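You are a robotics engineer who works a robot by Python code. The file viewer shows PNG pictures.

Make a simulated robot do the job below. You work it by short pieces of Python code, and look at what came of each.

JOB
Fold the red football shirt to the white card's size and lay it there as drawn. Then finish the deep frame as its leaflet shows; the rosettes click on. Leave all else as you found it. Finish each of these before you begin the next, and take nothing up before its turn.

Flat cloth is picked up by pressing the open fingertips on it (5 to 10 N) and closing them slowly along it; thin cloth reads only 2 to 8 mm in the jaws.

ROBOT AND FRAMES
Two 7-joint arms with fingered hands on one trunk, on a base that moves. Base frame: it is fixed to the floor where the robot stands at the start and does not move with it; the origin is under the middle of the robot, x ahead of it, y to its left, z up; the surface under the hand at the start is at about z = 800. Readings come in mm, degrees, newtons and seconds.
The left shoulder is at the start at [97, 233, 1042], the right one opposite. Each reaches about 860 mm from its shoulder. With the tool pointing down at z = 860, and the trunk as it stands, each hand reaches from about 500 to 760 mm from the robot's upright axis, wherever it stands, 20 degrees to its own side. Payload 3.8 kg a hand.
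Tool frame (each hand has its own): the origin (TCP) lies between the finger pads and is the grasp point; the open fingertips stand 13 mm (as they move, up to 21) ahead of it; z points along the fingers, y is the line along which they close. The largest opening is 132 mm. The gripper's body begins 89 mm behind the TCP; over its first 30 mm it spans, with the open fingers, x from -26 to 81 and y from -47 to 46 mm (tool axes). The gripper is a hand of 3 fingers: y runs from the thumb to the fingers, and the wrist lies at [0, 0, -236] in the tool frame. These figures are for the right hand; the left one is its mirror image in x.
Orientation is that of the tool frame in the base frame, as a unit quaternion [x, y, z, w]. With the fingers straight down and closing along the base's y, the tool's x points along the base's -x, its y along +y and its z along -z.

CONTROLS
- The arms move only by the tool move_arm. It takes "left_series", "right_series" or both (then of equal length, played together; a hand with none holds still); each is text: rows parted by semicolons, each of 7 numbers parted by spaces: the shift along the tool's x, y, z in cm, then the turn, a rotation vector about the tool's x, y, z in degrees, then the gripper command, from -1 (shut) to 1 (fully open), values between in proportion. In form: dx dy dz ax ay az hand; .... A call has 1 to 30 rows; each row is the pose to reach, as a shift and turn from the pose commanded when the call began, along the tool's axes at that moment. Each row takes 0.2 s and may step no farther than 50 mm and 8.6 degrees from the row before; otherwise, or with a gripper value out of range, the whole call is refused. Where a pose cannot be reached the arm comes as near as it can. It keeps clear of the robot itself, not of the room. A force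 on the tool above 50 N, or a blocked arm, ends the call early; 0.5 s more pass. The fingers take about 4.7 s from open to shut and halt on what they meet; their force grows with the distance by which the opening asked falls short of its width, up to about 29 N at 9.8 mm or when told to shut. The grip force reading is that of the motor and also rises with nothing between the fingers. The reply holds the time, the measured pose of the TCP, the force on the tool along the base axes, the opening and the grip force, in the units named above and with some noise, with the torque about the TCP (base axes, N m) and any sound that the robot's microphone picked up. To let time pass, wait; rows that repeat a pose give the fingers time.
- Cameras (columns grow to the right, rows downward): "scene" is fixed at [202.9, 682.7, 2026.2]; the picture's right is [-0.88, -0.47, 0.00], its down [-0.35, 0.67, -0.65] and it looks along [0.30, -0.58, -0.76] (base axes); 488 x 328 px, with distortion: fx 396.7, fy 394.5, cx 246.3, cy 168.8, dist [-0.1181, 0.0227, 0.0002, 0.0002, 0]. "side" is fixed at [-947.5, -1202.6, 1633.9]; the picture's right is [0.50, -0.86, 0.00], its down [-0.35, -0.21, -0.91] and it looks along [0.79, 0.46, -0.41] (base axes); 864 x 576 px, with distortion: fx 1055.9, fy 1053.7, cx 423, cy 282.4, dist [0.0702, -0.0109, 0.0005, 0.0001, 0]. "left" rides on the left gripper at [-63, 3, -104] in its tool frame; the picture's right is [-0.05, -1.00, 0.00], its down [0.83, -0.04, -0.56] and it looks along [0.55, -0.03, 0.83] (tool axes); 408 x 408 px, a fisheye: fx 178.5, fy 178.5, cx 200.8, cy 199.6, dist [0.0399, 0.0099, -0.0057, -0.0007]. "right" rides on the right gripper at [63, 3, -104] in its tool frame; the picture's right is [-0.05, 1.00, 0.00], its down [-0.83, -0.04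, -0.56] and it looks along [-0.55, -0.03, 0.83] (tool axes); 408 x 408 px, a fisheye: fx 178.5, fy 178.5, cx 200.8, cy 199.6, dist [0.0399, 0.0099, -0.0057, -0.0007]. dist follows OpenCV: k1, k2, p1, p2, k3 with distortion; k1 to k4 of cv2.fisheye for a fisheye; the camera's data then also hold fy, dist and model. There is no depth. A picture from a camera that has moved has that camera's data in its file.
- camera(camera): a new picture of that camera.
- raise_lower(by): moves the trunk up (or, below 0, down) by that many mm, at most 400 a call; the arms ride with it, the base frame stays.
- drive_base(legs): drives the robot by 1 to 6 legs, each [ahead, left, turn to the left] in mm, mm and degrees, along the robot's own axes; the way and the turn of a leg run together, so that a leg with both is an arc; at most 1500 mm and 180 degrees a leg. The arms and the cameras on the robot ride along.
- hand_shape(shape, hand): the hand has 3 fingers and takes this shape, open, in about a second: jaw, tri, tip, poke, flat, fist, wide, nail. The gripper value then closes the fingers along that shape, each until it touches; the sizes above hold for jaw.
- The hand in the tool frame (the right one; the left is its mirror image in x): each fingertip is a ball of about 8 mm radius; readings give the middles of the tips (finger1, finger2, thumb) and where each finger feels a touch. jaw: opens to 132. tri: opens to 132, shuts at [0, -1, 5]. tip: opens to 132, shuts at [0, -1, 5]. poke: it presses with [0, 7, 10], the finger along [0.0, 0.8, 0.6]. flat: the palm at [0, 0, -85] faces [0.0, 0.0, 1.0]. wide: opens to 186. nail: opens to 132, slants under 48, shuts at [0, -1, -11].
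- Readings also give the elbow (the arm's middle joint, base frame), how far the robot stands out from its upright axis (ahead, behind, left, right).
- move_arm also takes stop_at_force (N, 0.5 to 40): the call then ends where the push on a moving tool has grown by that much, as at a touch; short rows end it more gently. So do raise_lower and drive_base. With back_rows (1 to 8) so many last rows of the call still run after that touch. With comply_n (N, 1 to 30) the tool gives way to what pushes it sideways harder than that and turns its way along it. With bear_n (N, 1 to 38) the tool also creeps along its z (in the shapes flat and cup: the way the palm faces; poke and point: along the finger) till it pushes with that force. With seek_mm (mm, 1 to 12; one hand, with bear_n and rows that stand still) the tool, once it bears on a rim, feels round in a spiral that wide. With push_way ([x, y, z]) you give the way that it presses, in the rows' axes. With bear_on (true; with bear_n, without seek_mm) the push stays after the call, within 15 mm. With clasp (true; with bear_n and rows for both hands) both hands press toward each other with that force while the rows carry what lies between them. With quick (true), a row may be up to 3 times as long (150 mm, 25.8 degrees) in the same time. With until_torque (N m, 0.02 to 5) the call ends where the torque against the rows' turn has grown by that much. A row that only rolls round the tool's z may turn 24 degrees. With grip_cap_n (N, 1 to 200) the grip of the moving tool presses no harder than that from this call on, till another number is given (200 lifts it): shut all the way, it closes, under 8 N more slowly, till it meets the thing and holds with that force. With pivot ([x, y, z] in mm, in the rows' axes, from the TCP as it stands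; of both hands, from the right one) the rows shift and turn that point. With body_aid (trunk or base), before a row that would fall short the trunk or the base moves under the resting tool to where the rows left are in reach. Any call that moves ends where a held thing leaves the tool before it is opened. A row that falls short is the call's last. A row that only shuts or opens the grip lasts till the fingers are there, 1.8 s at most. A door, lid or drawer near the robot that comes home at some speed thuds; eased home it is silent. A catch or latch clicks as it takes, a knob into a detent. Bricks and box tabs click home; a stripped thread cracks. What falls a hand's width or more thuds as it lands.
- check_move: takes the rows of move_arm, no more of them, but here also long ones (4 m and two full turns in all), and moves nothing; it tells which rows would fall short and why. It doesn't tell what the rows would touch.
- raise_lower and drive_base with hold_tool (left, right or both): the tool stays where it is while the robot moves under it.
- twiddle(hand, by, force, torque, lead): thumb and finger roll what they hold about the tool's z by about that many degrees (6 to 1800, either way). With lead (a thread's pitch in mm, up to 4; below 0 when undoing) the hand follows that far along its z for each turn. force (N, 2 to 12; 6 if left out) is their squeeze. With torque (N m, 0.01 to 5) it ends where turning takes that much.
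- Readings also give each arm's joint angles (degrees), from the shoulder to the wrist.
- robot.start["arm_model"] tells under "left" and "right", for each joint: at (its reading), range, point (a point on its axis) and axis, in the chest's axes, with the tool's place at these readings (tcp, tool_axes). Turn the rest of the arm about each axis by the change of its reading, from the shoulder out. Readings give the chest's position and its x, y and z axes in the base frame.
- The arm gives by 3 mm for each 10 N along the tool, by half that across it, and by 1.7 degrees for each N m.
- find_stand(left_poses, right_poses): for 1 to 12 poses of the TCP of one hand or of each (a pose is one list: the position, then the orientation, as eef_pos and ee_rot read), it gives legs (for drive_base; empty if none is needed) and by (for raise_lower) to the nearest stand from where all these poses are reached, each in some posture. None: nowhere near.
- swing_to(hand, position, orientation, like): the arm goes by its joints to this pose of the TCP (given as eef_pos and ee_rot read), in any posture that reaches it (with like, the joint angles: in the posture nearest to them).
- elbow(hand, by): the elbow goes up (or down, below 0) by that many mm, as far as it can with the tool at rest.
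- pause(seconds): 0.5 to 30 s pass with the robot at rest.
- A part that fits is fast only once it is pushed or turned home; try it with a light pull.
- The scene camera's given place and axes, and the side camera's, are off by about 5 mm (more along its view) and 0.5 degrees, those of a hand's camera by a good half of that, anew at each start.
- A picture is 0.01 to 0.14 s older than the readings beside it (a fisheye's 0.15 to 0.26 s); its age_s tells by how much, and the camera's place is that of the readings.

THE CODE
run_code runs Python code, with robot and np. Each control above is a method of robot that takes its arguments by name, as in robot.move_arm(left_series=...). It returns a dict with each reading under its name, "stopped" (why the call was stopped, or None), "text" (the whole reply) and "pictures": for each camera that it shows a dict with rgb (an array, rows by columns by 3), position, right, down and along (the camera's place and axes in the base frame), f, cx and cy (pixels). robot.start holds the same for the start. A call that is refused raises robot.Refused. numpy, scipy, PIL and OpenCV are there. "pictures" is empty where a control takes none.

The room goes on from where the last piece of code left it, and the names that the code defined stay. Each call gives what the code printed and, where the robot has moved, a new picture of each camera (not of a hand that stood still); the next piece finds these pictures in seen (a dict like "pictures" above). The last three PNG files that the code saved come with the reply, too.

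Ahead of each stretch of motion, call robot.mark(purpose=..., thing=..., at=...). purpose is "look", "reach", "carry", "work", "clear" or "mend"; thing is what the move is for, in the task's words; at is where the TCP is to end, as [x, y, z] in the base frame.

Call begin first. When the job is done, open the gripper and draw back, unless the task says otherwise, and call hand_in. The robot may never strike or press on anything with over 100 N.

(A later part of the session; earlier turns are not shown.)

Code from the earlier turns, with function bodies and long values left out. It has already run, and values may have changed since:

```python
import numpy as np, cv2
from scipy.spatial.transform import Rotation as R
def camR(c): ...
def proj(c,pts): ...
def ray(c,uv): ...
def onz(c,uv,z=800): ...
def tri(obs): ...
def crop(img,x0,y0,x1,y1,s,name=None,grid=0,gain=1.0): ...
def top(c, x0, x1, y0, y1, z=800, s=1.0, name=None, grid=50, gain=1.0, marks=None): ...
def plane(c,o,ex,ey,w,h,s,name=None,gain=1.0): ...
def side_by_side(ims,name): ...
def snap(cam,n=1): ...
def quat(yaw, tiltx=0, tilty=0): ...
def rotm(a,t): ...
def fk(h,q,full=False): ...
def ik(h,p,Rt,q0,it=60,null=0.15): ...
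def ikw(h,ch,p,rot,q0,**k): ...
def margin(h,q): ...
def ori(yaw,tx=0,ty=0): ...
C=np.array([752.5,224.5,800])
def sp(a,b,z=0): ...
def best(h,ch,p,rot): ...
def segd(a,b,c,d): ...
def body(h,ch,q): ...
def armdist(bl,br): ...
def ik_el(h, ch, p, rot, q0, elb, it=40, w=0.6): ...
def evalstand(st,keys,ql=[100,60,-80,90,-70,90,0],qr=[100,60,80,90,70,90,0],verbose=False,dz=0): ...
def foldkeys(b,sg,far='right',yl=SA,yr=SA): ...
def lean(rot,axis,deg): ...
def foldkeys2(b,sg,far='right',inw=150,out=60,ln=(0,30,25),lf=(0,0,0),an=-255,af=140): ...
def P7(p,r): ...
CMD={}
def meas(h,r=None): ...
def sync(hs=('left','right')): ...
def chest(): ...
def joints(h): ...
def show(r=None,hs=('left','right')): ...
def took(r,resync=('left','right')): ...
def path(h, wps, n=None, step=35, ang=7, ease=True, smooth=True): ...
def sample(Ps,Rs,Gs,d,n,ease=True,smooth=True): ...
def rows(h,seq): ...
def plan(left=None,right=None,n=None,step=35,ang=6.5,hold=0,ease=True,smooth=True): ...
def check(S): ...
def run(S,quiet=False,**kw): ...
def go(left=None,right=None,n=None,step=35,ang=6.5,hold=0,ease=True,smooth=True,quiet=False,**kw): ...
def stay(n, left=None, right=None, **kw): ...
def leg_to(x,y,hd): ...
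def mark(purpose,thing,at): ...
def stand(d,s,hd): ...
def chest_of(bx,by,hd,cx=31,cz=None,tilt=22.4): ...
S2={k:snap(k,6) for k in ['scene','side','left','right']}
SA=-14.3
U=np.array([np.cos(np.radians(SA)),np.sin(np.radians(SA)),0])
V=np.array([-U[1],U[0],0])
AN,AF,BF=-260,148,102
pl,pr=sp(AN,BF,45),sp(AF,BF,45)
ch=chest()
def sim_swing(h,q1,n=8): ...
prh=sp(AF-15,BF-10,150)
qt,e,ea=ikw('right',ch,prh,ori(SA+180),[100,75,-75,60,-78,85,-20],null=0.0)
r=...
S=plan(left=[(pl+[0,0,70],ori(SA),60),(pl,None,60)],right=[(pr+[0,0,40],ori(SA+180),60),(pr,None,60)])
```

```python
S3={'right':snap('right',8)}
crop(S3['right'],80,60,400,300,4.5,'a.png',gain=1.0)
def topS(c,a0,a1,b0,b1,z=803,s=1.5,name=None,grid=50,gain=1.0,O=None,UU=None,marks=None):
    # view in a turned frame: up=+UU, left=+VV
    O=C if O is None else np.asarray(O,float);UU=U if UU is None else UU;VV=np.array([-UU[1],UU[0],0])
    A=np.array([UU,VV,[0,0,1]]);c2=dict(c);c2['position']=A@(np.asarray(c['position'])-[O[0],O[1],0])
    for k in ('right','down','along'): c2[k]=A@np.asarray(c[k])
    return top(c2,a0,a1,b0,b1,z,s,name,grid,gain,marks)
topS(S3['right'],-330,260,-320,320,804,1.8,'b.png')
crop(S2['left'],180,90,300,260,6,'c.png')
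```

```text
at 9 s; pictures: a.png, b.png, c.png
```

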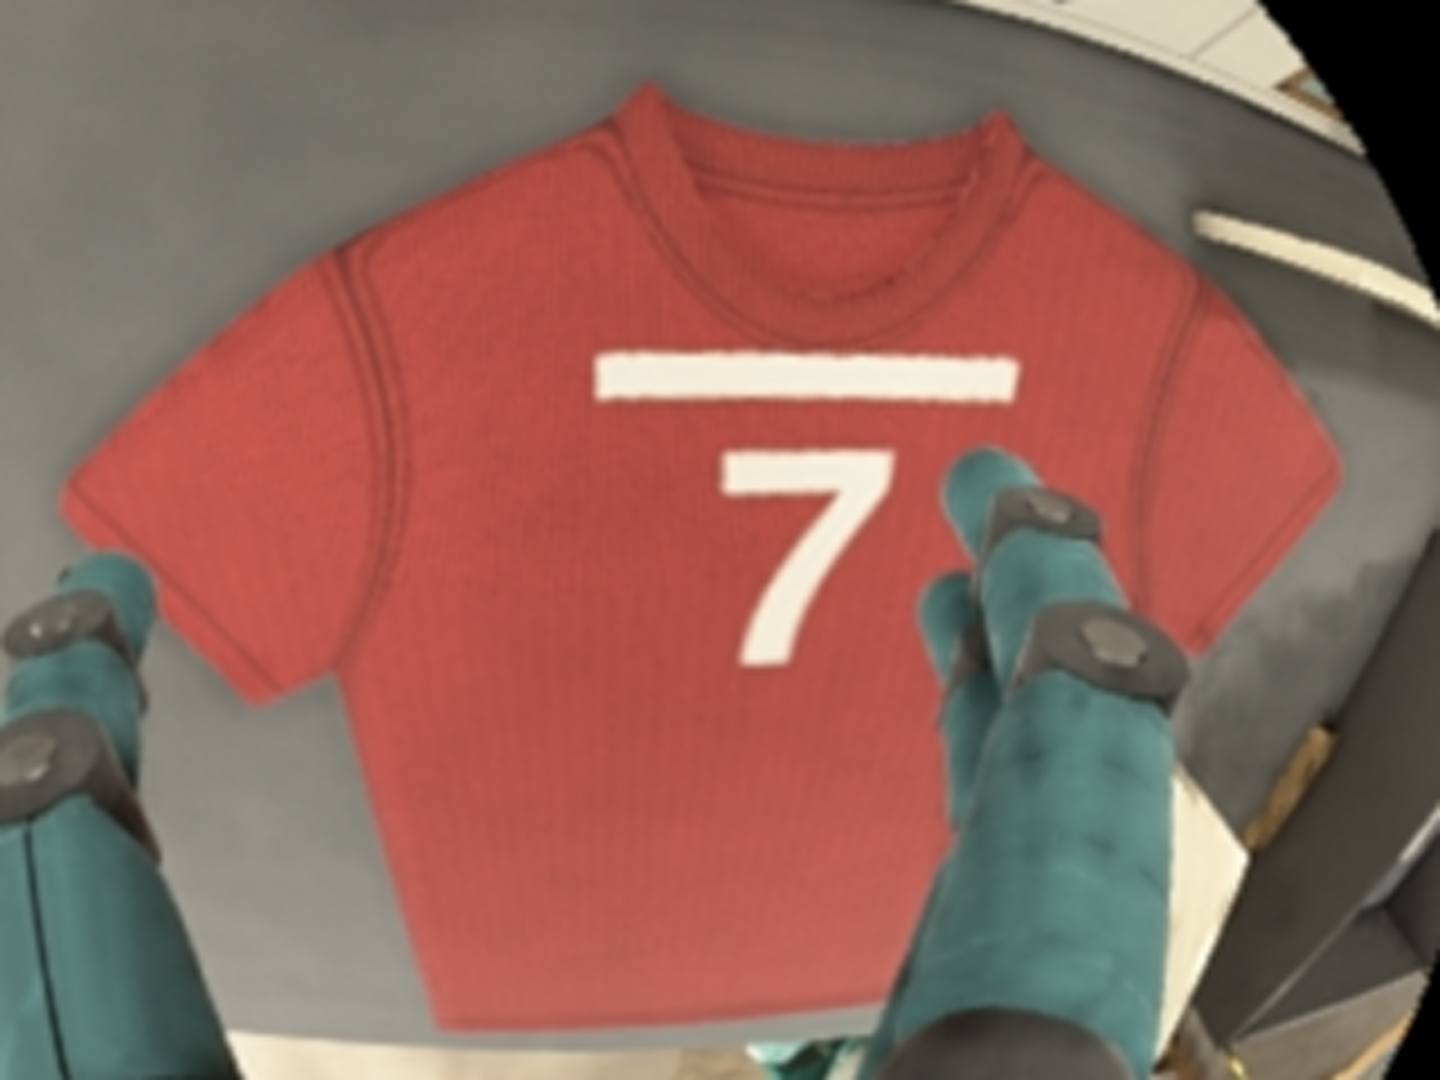

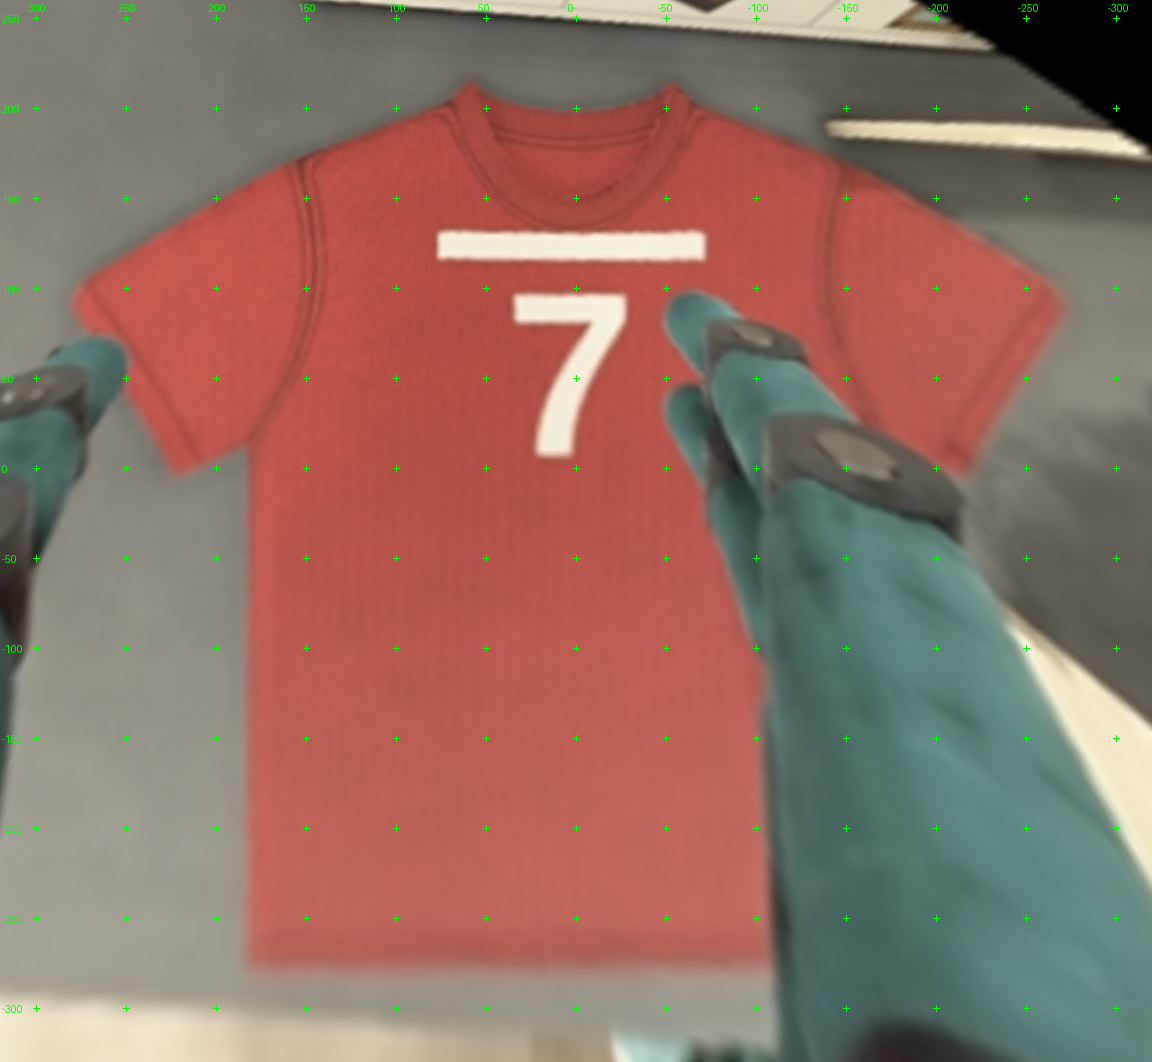

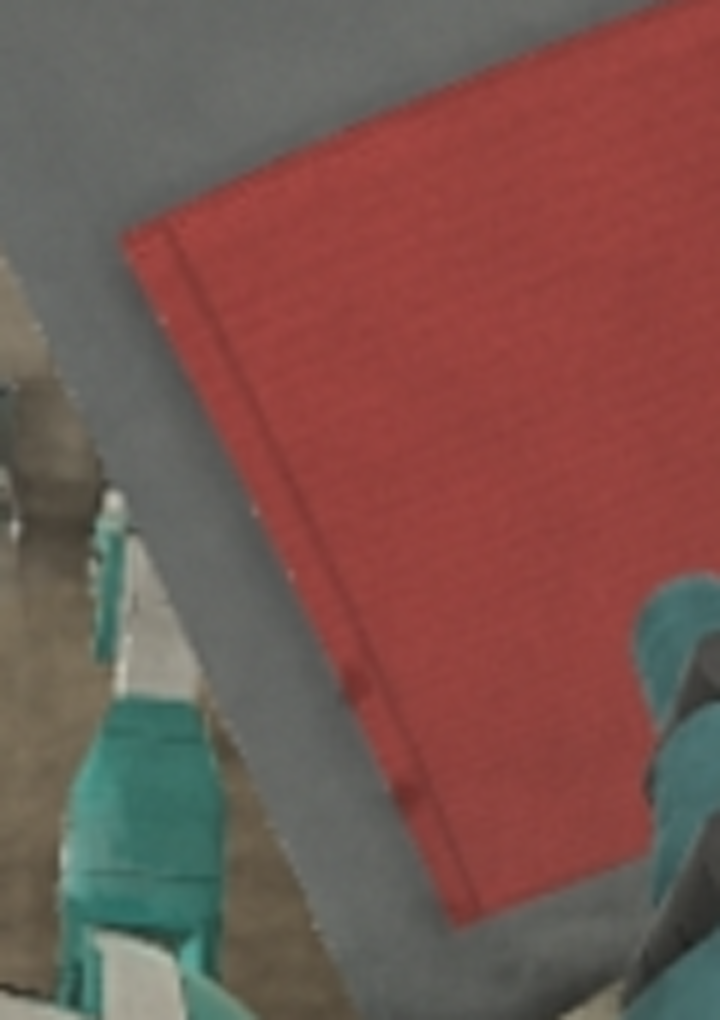

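```python
C=C+1.5*V
pl,pr=sp(AN,BF,34),sp(AF,BF,34)
mark('reach','red football shirt',sp(AN,BF,24))
r=go(left=[(pl+[0,0,70],ori(SA),60),(pl,None,60)],right=[(pr+[0,0,40],ori(SA+180),60),(pr,None,60)],n=14)
print(r['left_fingertips'],r['right_fingertips'])
```

```text
t 12.0 stopped: None
  left [526.3, 389.1, 833.2] F [0.1, 0.0, 0.0] T [0.0, 0.01, 0.0] w 60.0 gf 0.0 q [108, 18, -79, 94, -95, 86, -51]
  right [921.2, 288.8, 833.8] F [0.2, 0.0, -0.2] T [0.01, 0.04, 0.01] w 59.2 gf 0.1 q [92, 75, -78, 62, -81, 79, -23]
  | left joints allow a turn about the tool's z of: [120.0, -230.0]
  | right joints allow a turn about the tool's z of: [190.0, -150.0]
[[-12.2, 37.6, 5.0], [11.9, 38.2, 5.9], [-0.8, -39.2, 4.2]] [[12.7, 38.1, 4.8], [-12.2, 38.2, 5.9], [-0.3, -39.6, 4.1]]
at 12 s; pictures: scene, right, left, side
```

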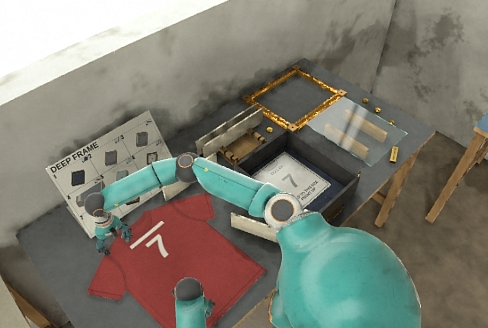

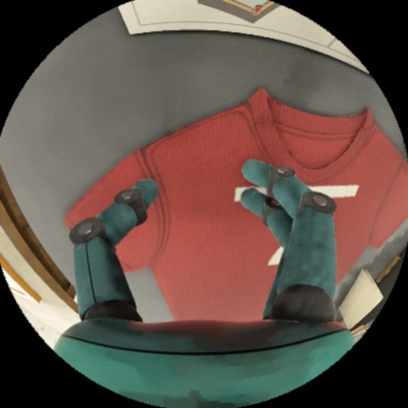

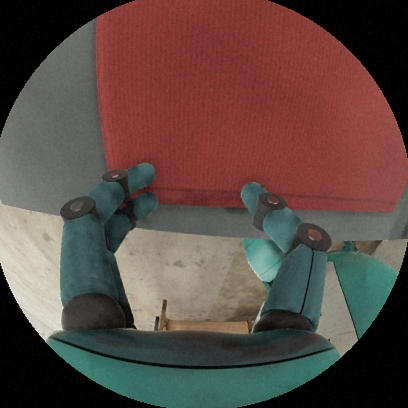

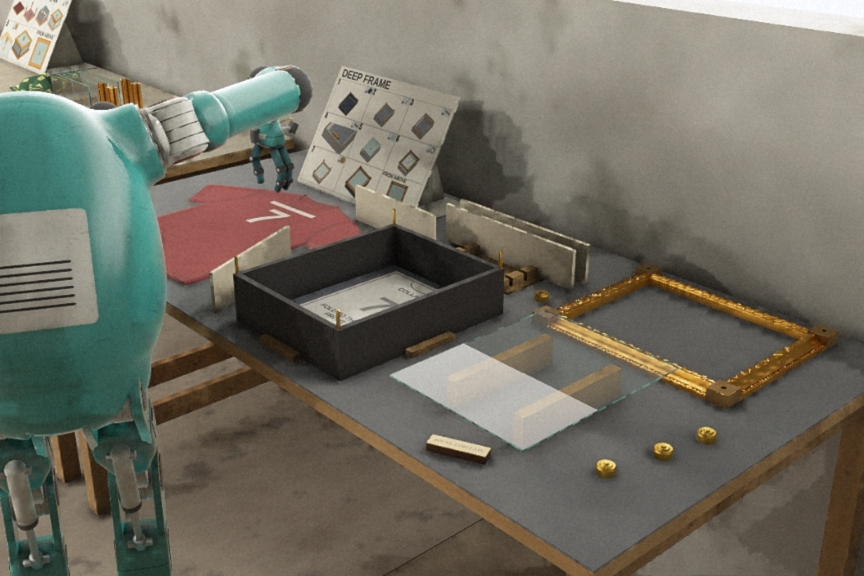

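```python
S4={k:snap(k,3) for k in ['left','right']}
a=topS(S4['left'],-330,-150,-20,220,803,3,grid=20);b=topS(S4['right'],60,240,-20,220,803,3,grid=20);side_by_side([a,b],'a.png')
mark('work','red football shirt',sp(AN,BF,15))
r=go(left=[(sp(AN,BF,20),None,60)],right=[(sp(AF,BF,20),None,60)],n=2,hold=6,ease=False,bear_n=7)
```

```text
t 13.7 stopped: None
  left [525.8, 388.3, 818.6] F [0.9, -0.1, 6.9] T [0.24, -0.05, -0.02] w 59.8 gf 0.1 q [107, 18, -80, 94, -96, 85, -51]
  right [921.1, 288.5, 811.0] F [0.4, -0.3, 7.4] T [-0.17, 0.04, 0.03] w 59.6 gf 0.1 q [90, 73, -79, 61, -81, 76, -23]
  | left_mean force: [-0.67, 0.46, 9.24]
  | right_mean force: [0.17, -0.23, 5.55]
  | left joints allow a turn about the tool's z of: [120.0, -230.0]
  | right joints allow a turn about the tool's z of: [190.0, -150.0]
at 14 s; pictures: scene, right, left, side, a.png
```

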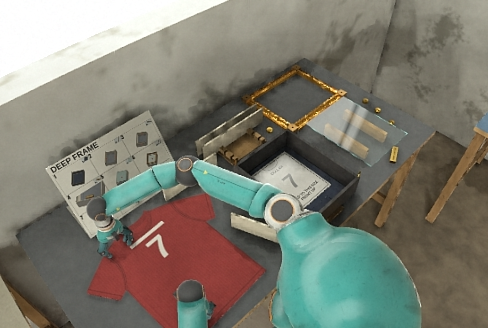

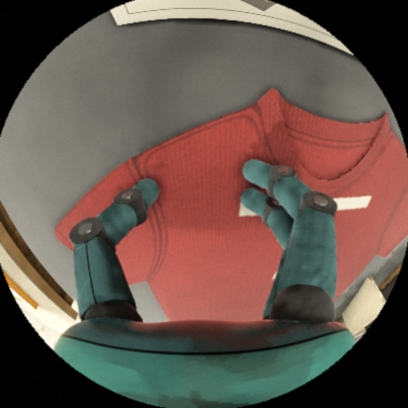

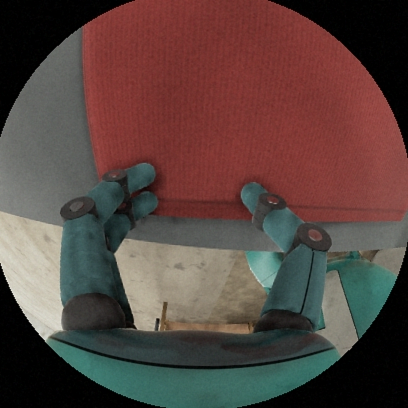

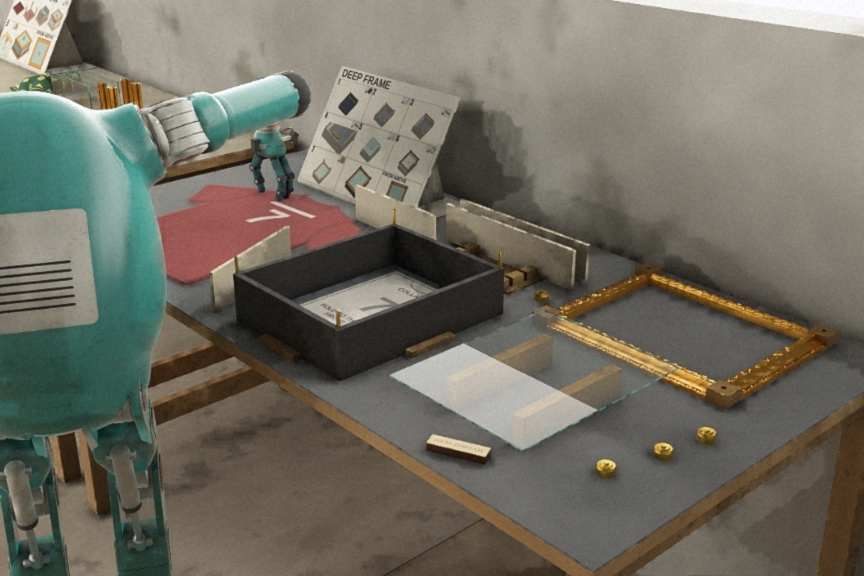

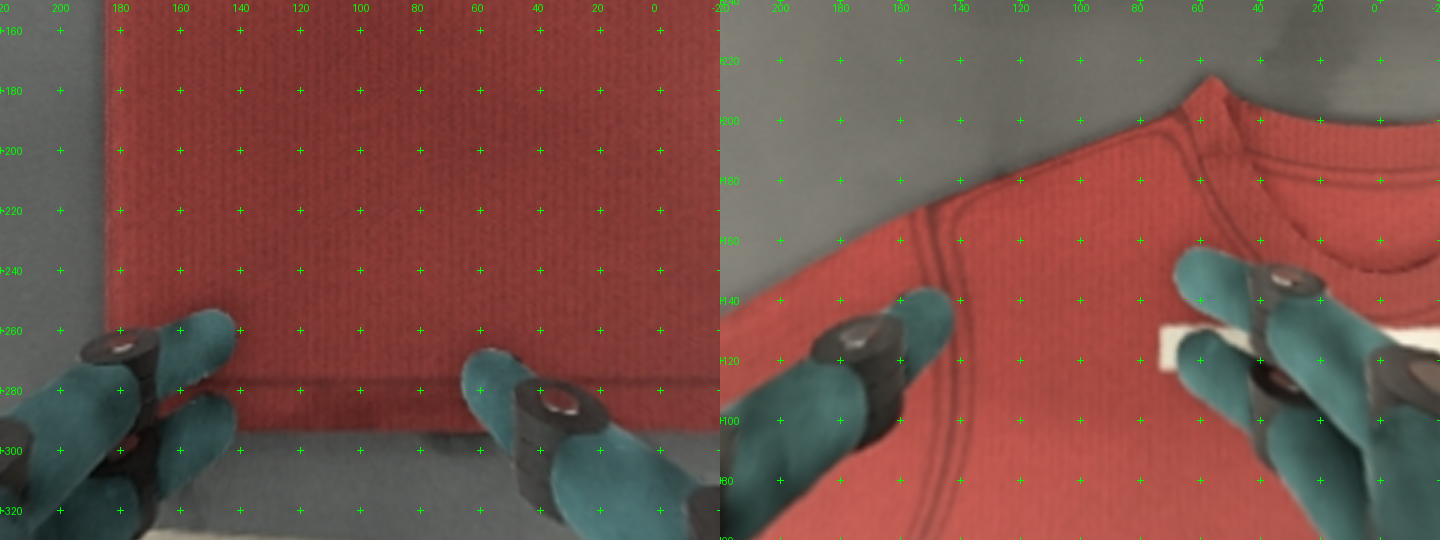

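```python
def pinch(w0,tl=-1.5,tr=-0.9,F=7,hands=('left','right')):
    gs=[w0,w0]+list(np.arange(w0-5,9,-5))+[0,0,0,0]
    S={}
    for h,t in (('left',tl),('right',tr)):
        if h in hands:
            p,r_=CMD[h];S[h]=[(p,r_*R.from_euler('x',t,degrees=True),g) for g in gs]
    return run(S,bear_n=F)
r=pinch(60)
print(r['left_fingertips'],r['right_fingertips'])
```

```text
t 21.5 stopped: None
  left [525.7, 388.3, 818.9] F [-1.9, 0.3, 9.7] T [-0.05, 0.08, 0.01] w 0.0 gf 29.2 q [108, 17, -80, 94, -97, 85, -50]
  right [921.3, 288.3, 809.0] F [0.9, -0.7, 6.0] T [-0.07, 0.07, 0.01] w 11.8 gf 28.9 q [90, 73, -79, 60, -82, 77, -23]
  | left_mean force: [0.29, 0.43, 7.09]
  | right_mean force: [0.15, -0.84, 6.69]
  | left joints allow a turn about the tool's z of: [120.0, -230.0]
  | right joints allow a turn about the tool's z of: [190.0, -150.0]
[[-12.1, 6.9, 5.5], [12.0, 6.0, 4.2], [-0.5, -7.1, 4.4]] [[11.8, 11.2, 4.0], [-11.8, 10.1, 2.5], [0.0, -8.2, 0.9]]
at 22 s; pictures: scene, right, left, side
```

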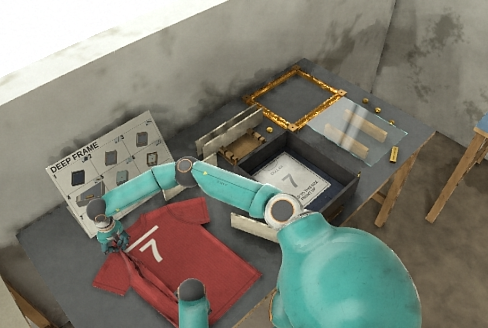

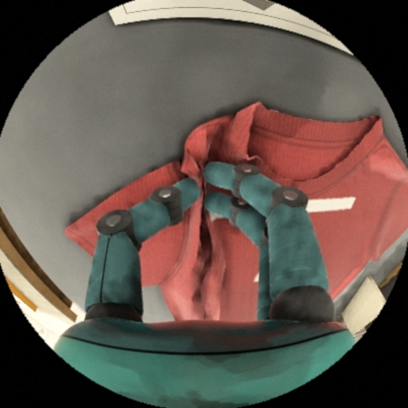

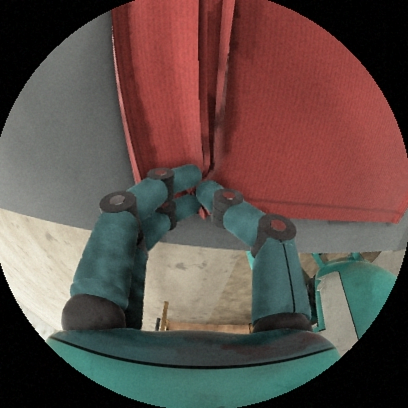

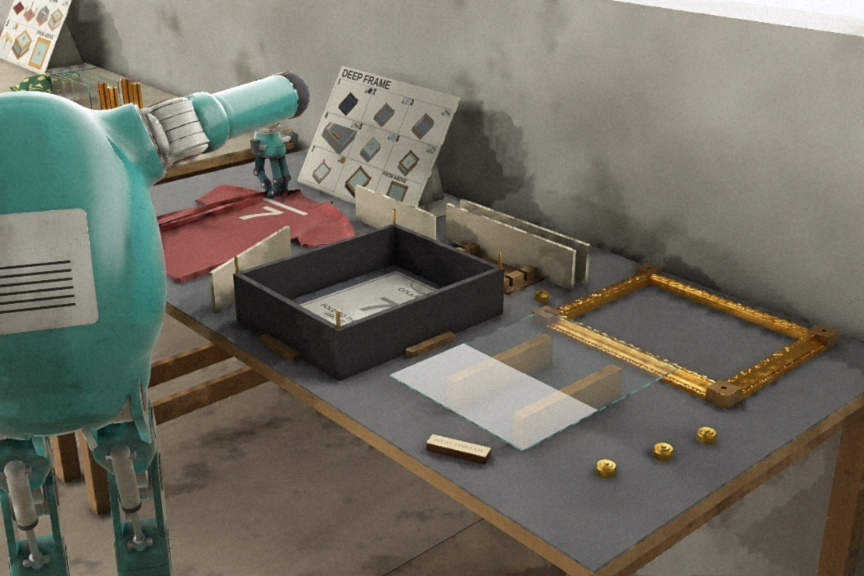

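```python
S5={k:snap(k,4) for k in ['left','right','scene','side']}
a=crop(S5['left'],80,0,320,260,3.8,gain=1.3);b=crop(S5['right'],90,80,330,330,3.8,gain=1.2);side_by_side([a,b],'a.png')
a=crop(S5['scene'],70,180,280,328,4.5,gain=1.2);b=crop(S5['side'],150,150,370,300,4,gain=1.2);side_by_side([a,b],'b.png')
```

```text
at 26 s; pictures: a.png, b.png
```

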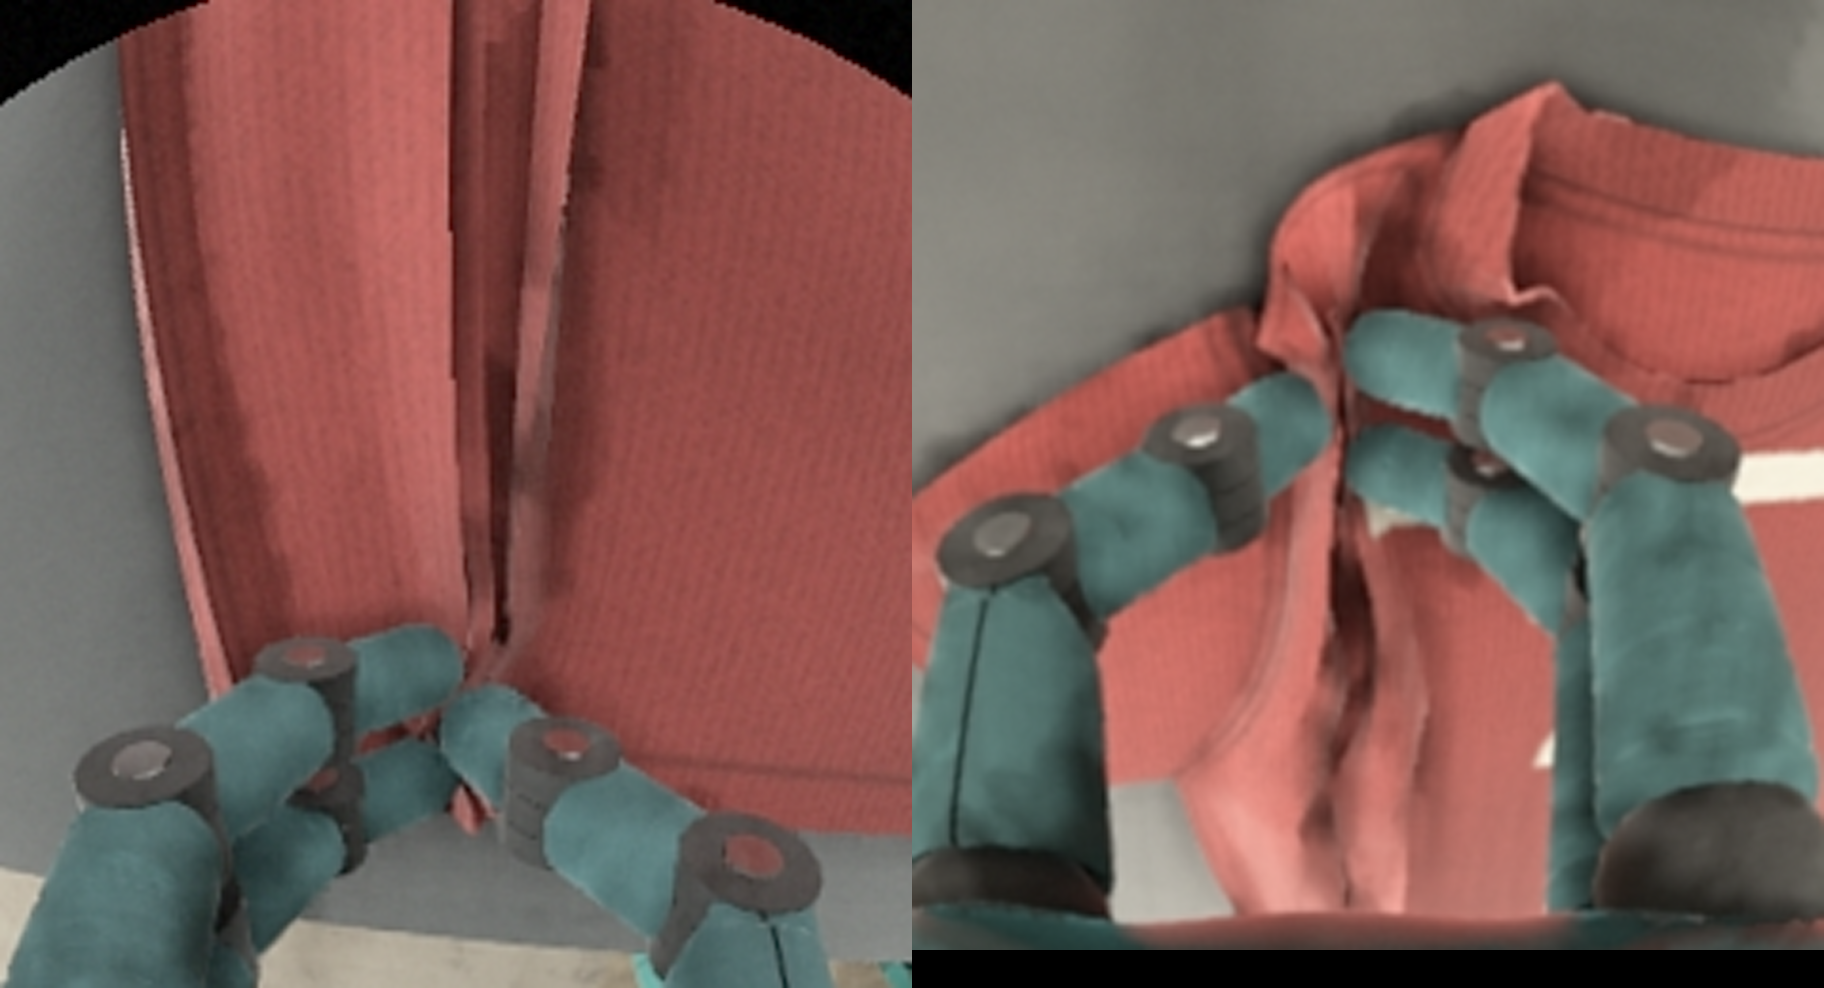

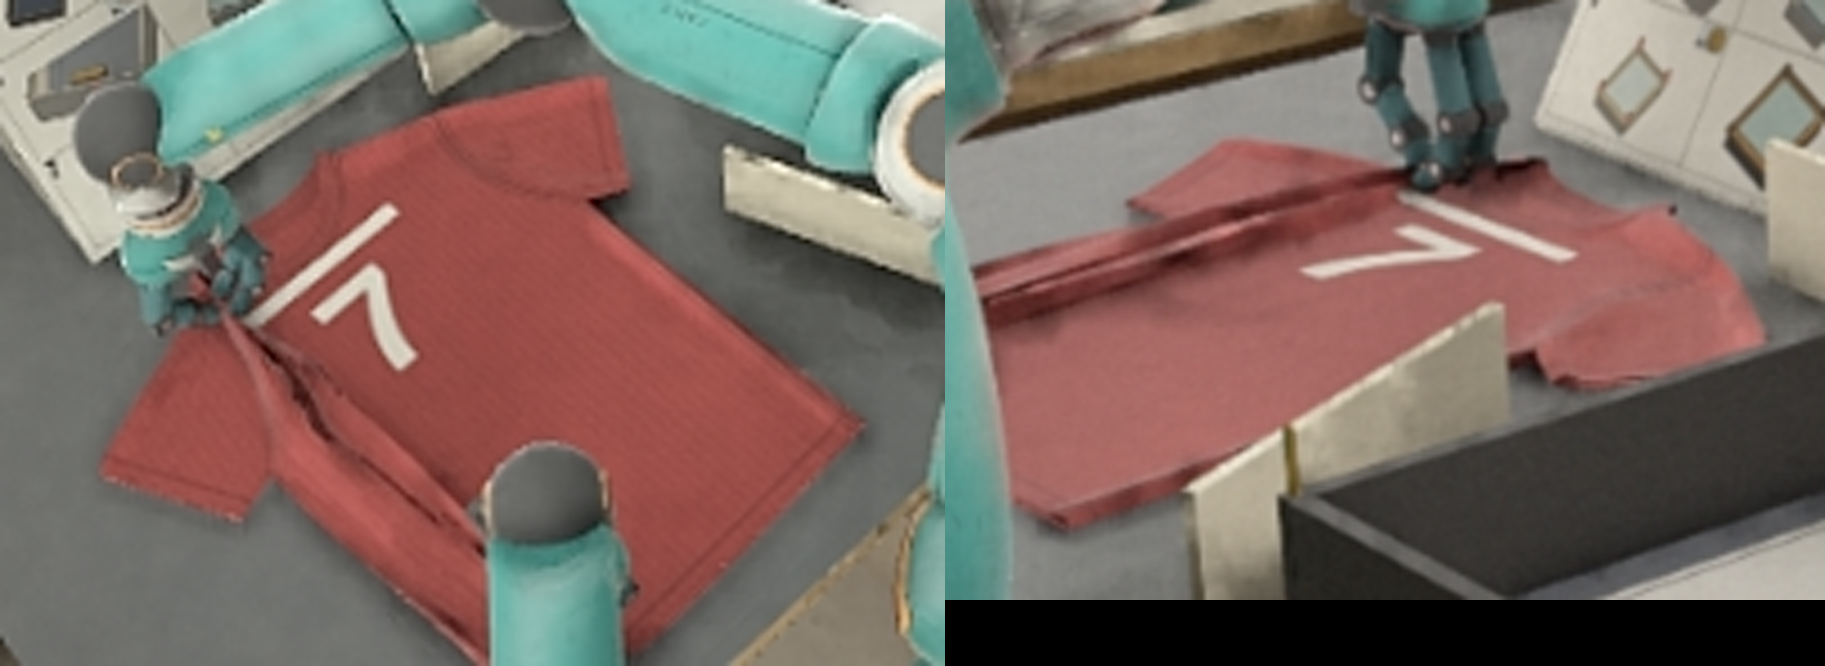

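```python
show()
mark('work','red football shirt',sp(AN,BF-150,205))
def fw(b,z,ln,lf,an=AN,af=AF):
    return (sp(an,b,z+4),lean(ori(SA),U,-ln),0),(sp(af,b,z-4),lean(ori(SA+180),U,-lf),0)
l,r_=fw(BF-30,85,5,0,af=AF+3)
r=go(left=[l],right=[r_],n=6)
```

```text
t 21.5 stopped: None
  left [525.7, 388.3, 818.9] F [-1.9, 0.3, 9.7] T [-0.05, 0.08, 0.01] w 0.0 gf 29.2 q [108, 17, -80, 94, -97, 85, -50]
  right [921.3, 288.3, 809.0] F [0.9, -0.7, 6.0] T [-0.07, 0.07, 0.01] w 11.8 gf 28.9 q [90, 73, -79, 60, -82, 77, -23]
  | left_mean force: [0.29, 0.43, 7.09]
  | right_mean force: [0.15, -0.84, 6.69]
  | left joints allow a turn about the tool's z of: [120.0, -230.0]
  | right joints allow a turn about the tool's z of: [190.0, -150.0]
t 27.4 stopped: None
  left [519.1, 360.7, 885.5] F [0.8, -0.1, -0.1] T [-0.01, 0.03, 0.0] w 0.0 gf 28.8 q [111, 18, -73, 95, -88, 88, -50]
  right [917.1, 258.7, 878.0] F [-0.7, 0.2, -0.4] T [0.01, 0.01, 0.0] w 11.6 gf 28.5 q [94, 82, -76, 69, -80, 82, -22]
  | left joints allow a turn about the tool's z of: [120.0, -220.0]
  | right joints allow a turn about the tool's z of: [190.0, -150.0]
at 27 s; pictures: scene, right, left, side
```

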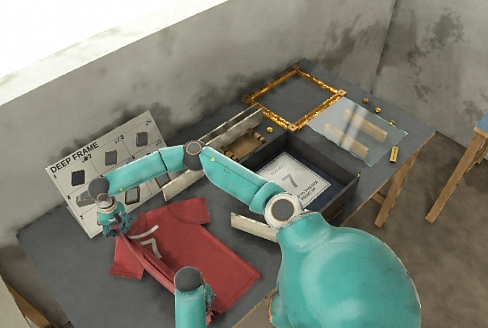

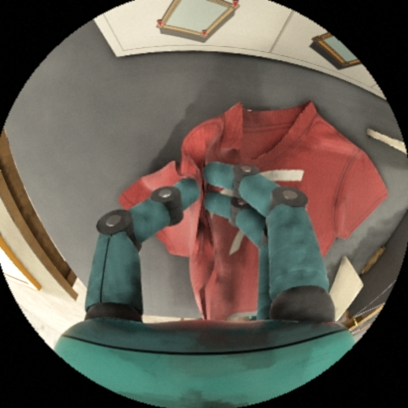

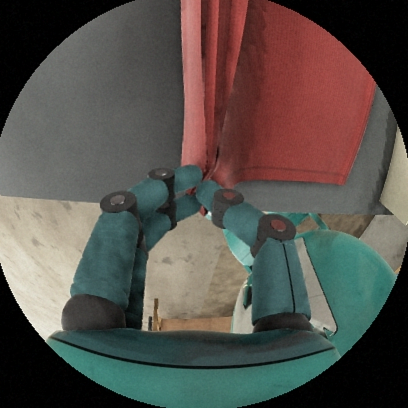

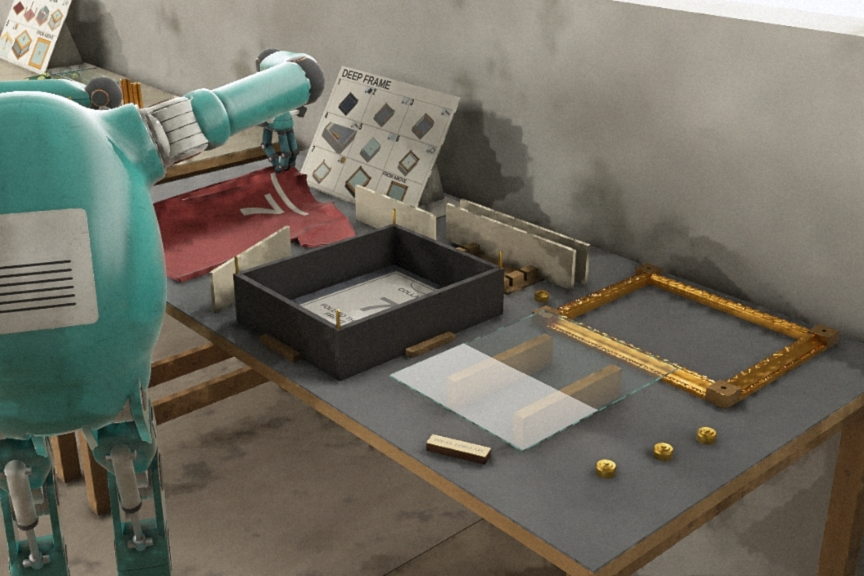

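```python
def grab(*cams,n=1):
    return {k:snap(k,n) for k in (cams or ('left','right','scene','side'))}
S5=dict(seen)
a=crop(S5['left'],140,0,400,260,3.5,gain=1.3);b=crop(S5['right'],100,80,400,330,3.3,gain=1.2);side_by_side([a,b],'a.png')
a=crop(S5['scene'],70,180,280,328,4.5,gain=1.2);b=crop(S5['side'],150,150,370,300,4,gain=1.2);side_by_side([a,b],'b.png')
topS(S5['scene'],-330,260,-320,320,804,1.5,'c.png')
```

```text
at 27 s; pictures: a.png, b.png, c.png
```

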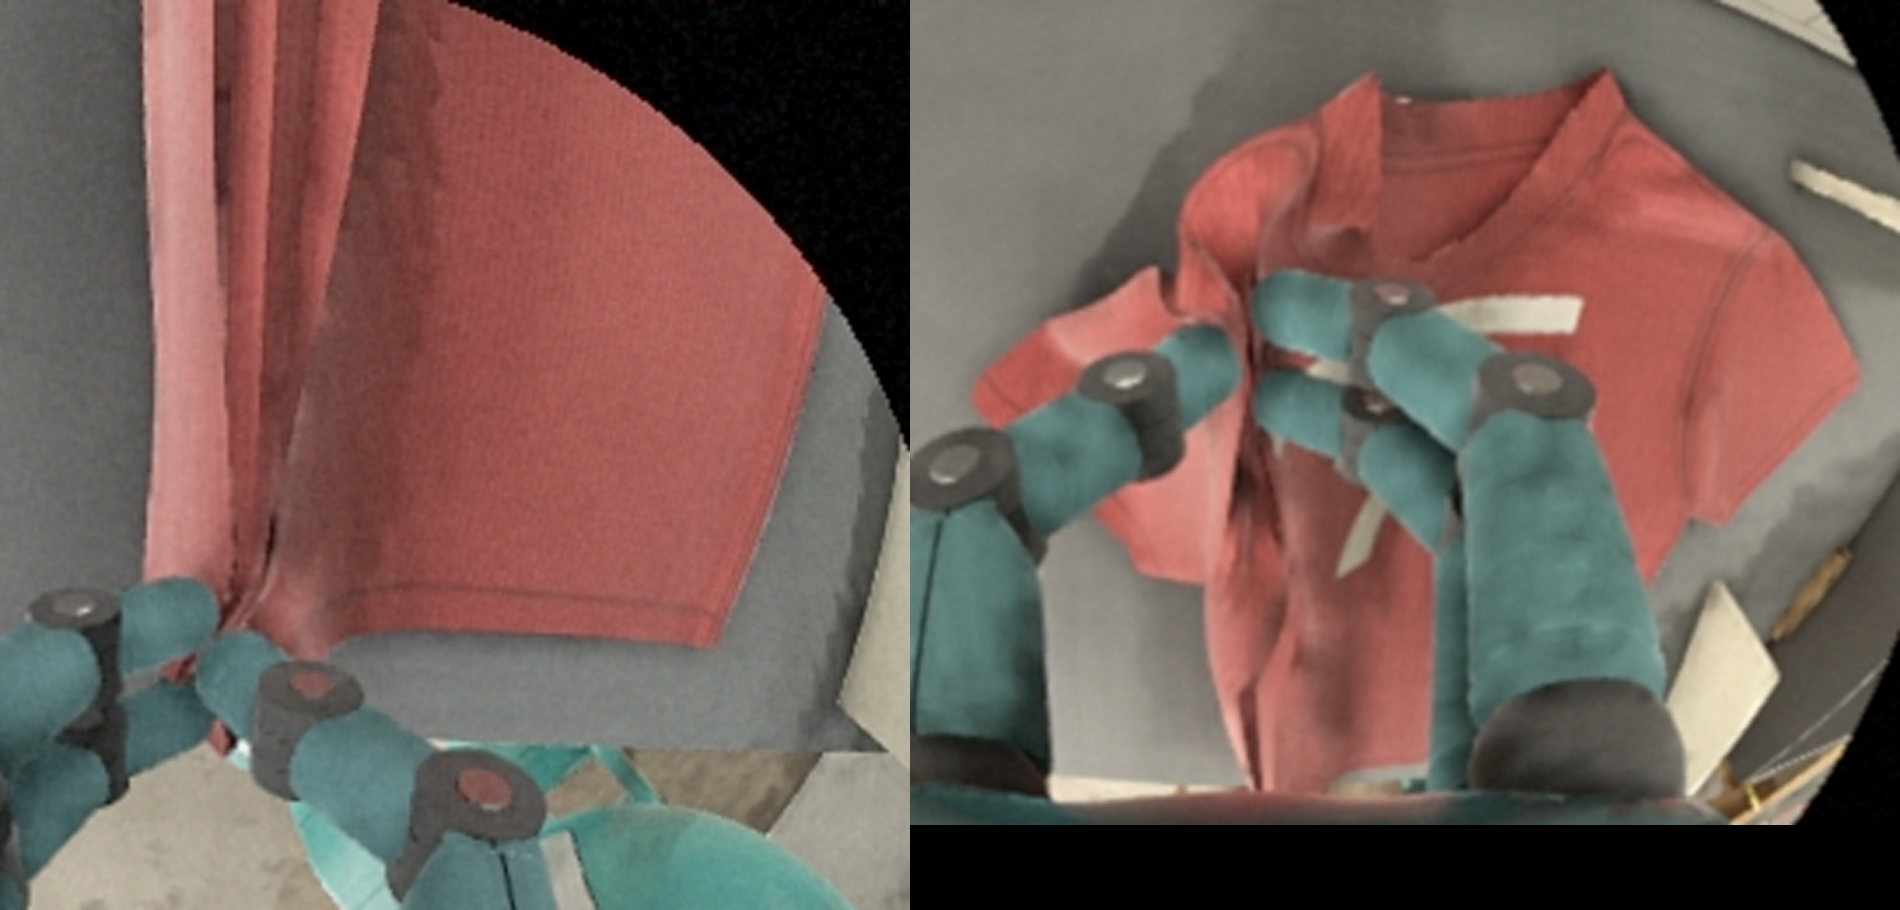

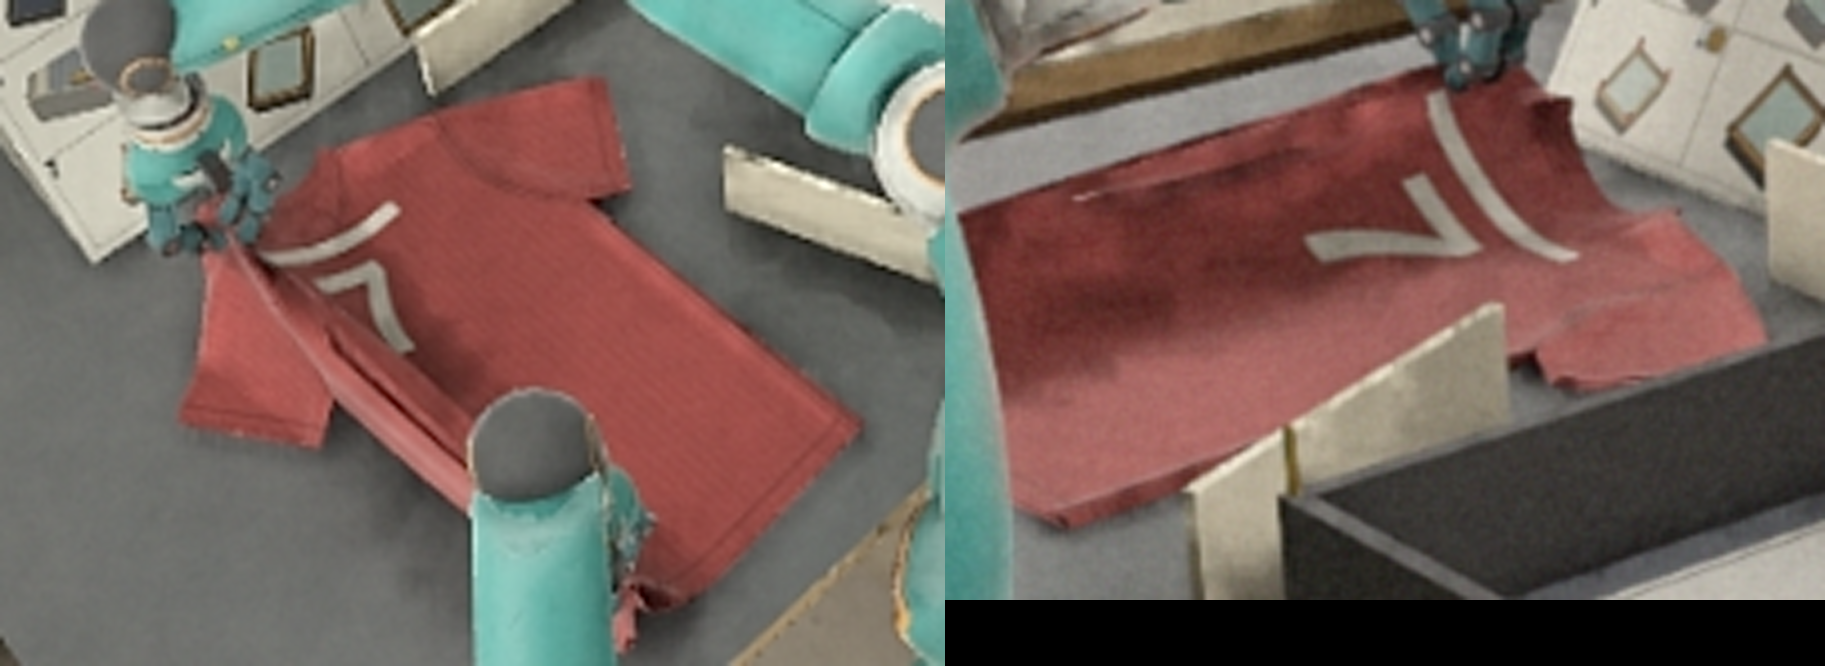

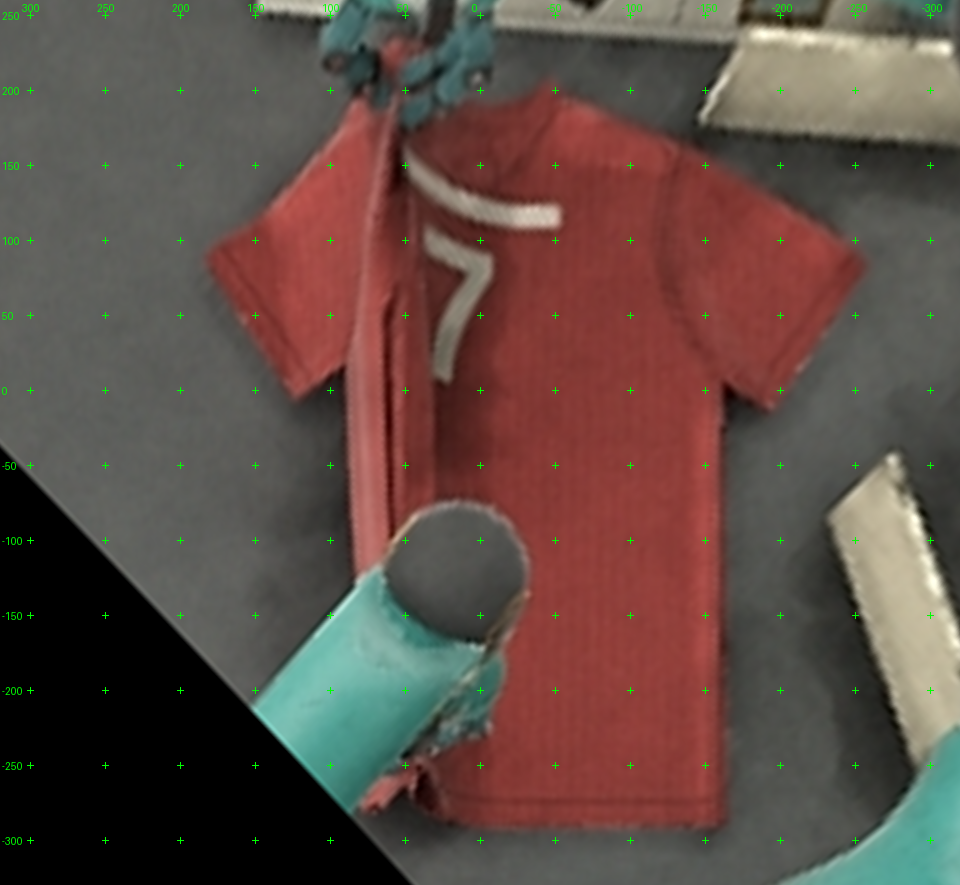

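```python
l,r_=fw(BF-115,180,15,0,af=AF+4)
r=go(left=[l],right=[r_],n=9,hold=1)
S5=grab()
a=crop(S5['left'],140,0,400,260,3.5,gain=1.3);b=crop(S5['right'],100,80,400,330,3.3,gain=1.2);side_by_side([a,b],'a.png')
a=crop(S5['scene'],70,180,280,328,4.5,gain=1.2);b=crop(S5['side'],150,100,370,300,4,gain=1.2);side_by_side([a,b],'b.png')
```

```text
t 29.9 stopped: None
  left [497.7, 277.5, 980.6] F [0.8, 0.0, -0.4] T [-0.03, 0.01, 0.01] w 0.0 gf 29.5 q [117, 14, -62, 95, -76, 91, -42]
  right [897.0, 176.7, 972.2] F [-0.7, 0.4, -0.4] T [-0.04, 0.03, -0.01] w 11.6 gf 28.7 q [97, 98, -72, 80, -77, 92, -25]
  | left joints allow a turn about the tool's z of: [130.0, -260.0]
  | right joints allow a turn about the tool's z of: [190.0, -140.0]
at 30 s; pictures: scene, right, left, side, a.png, b.png
```

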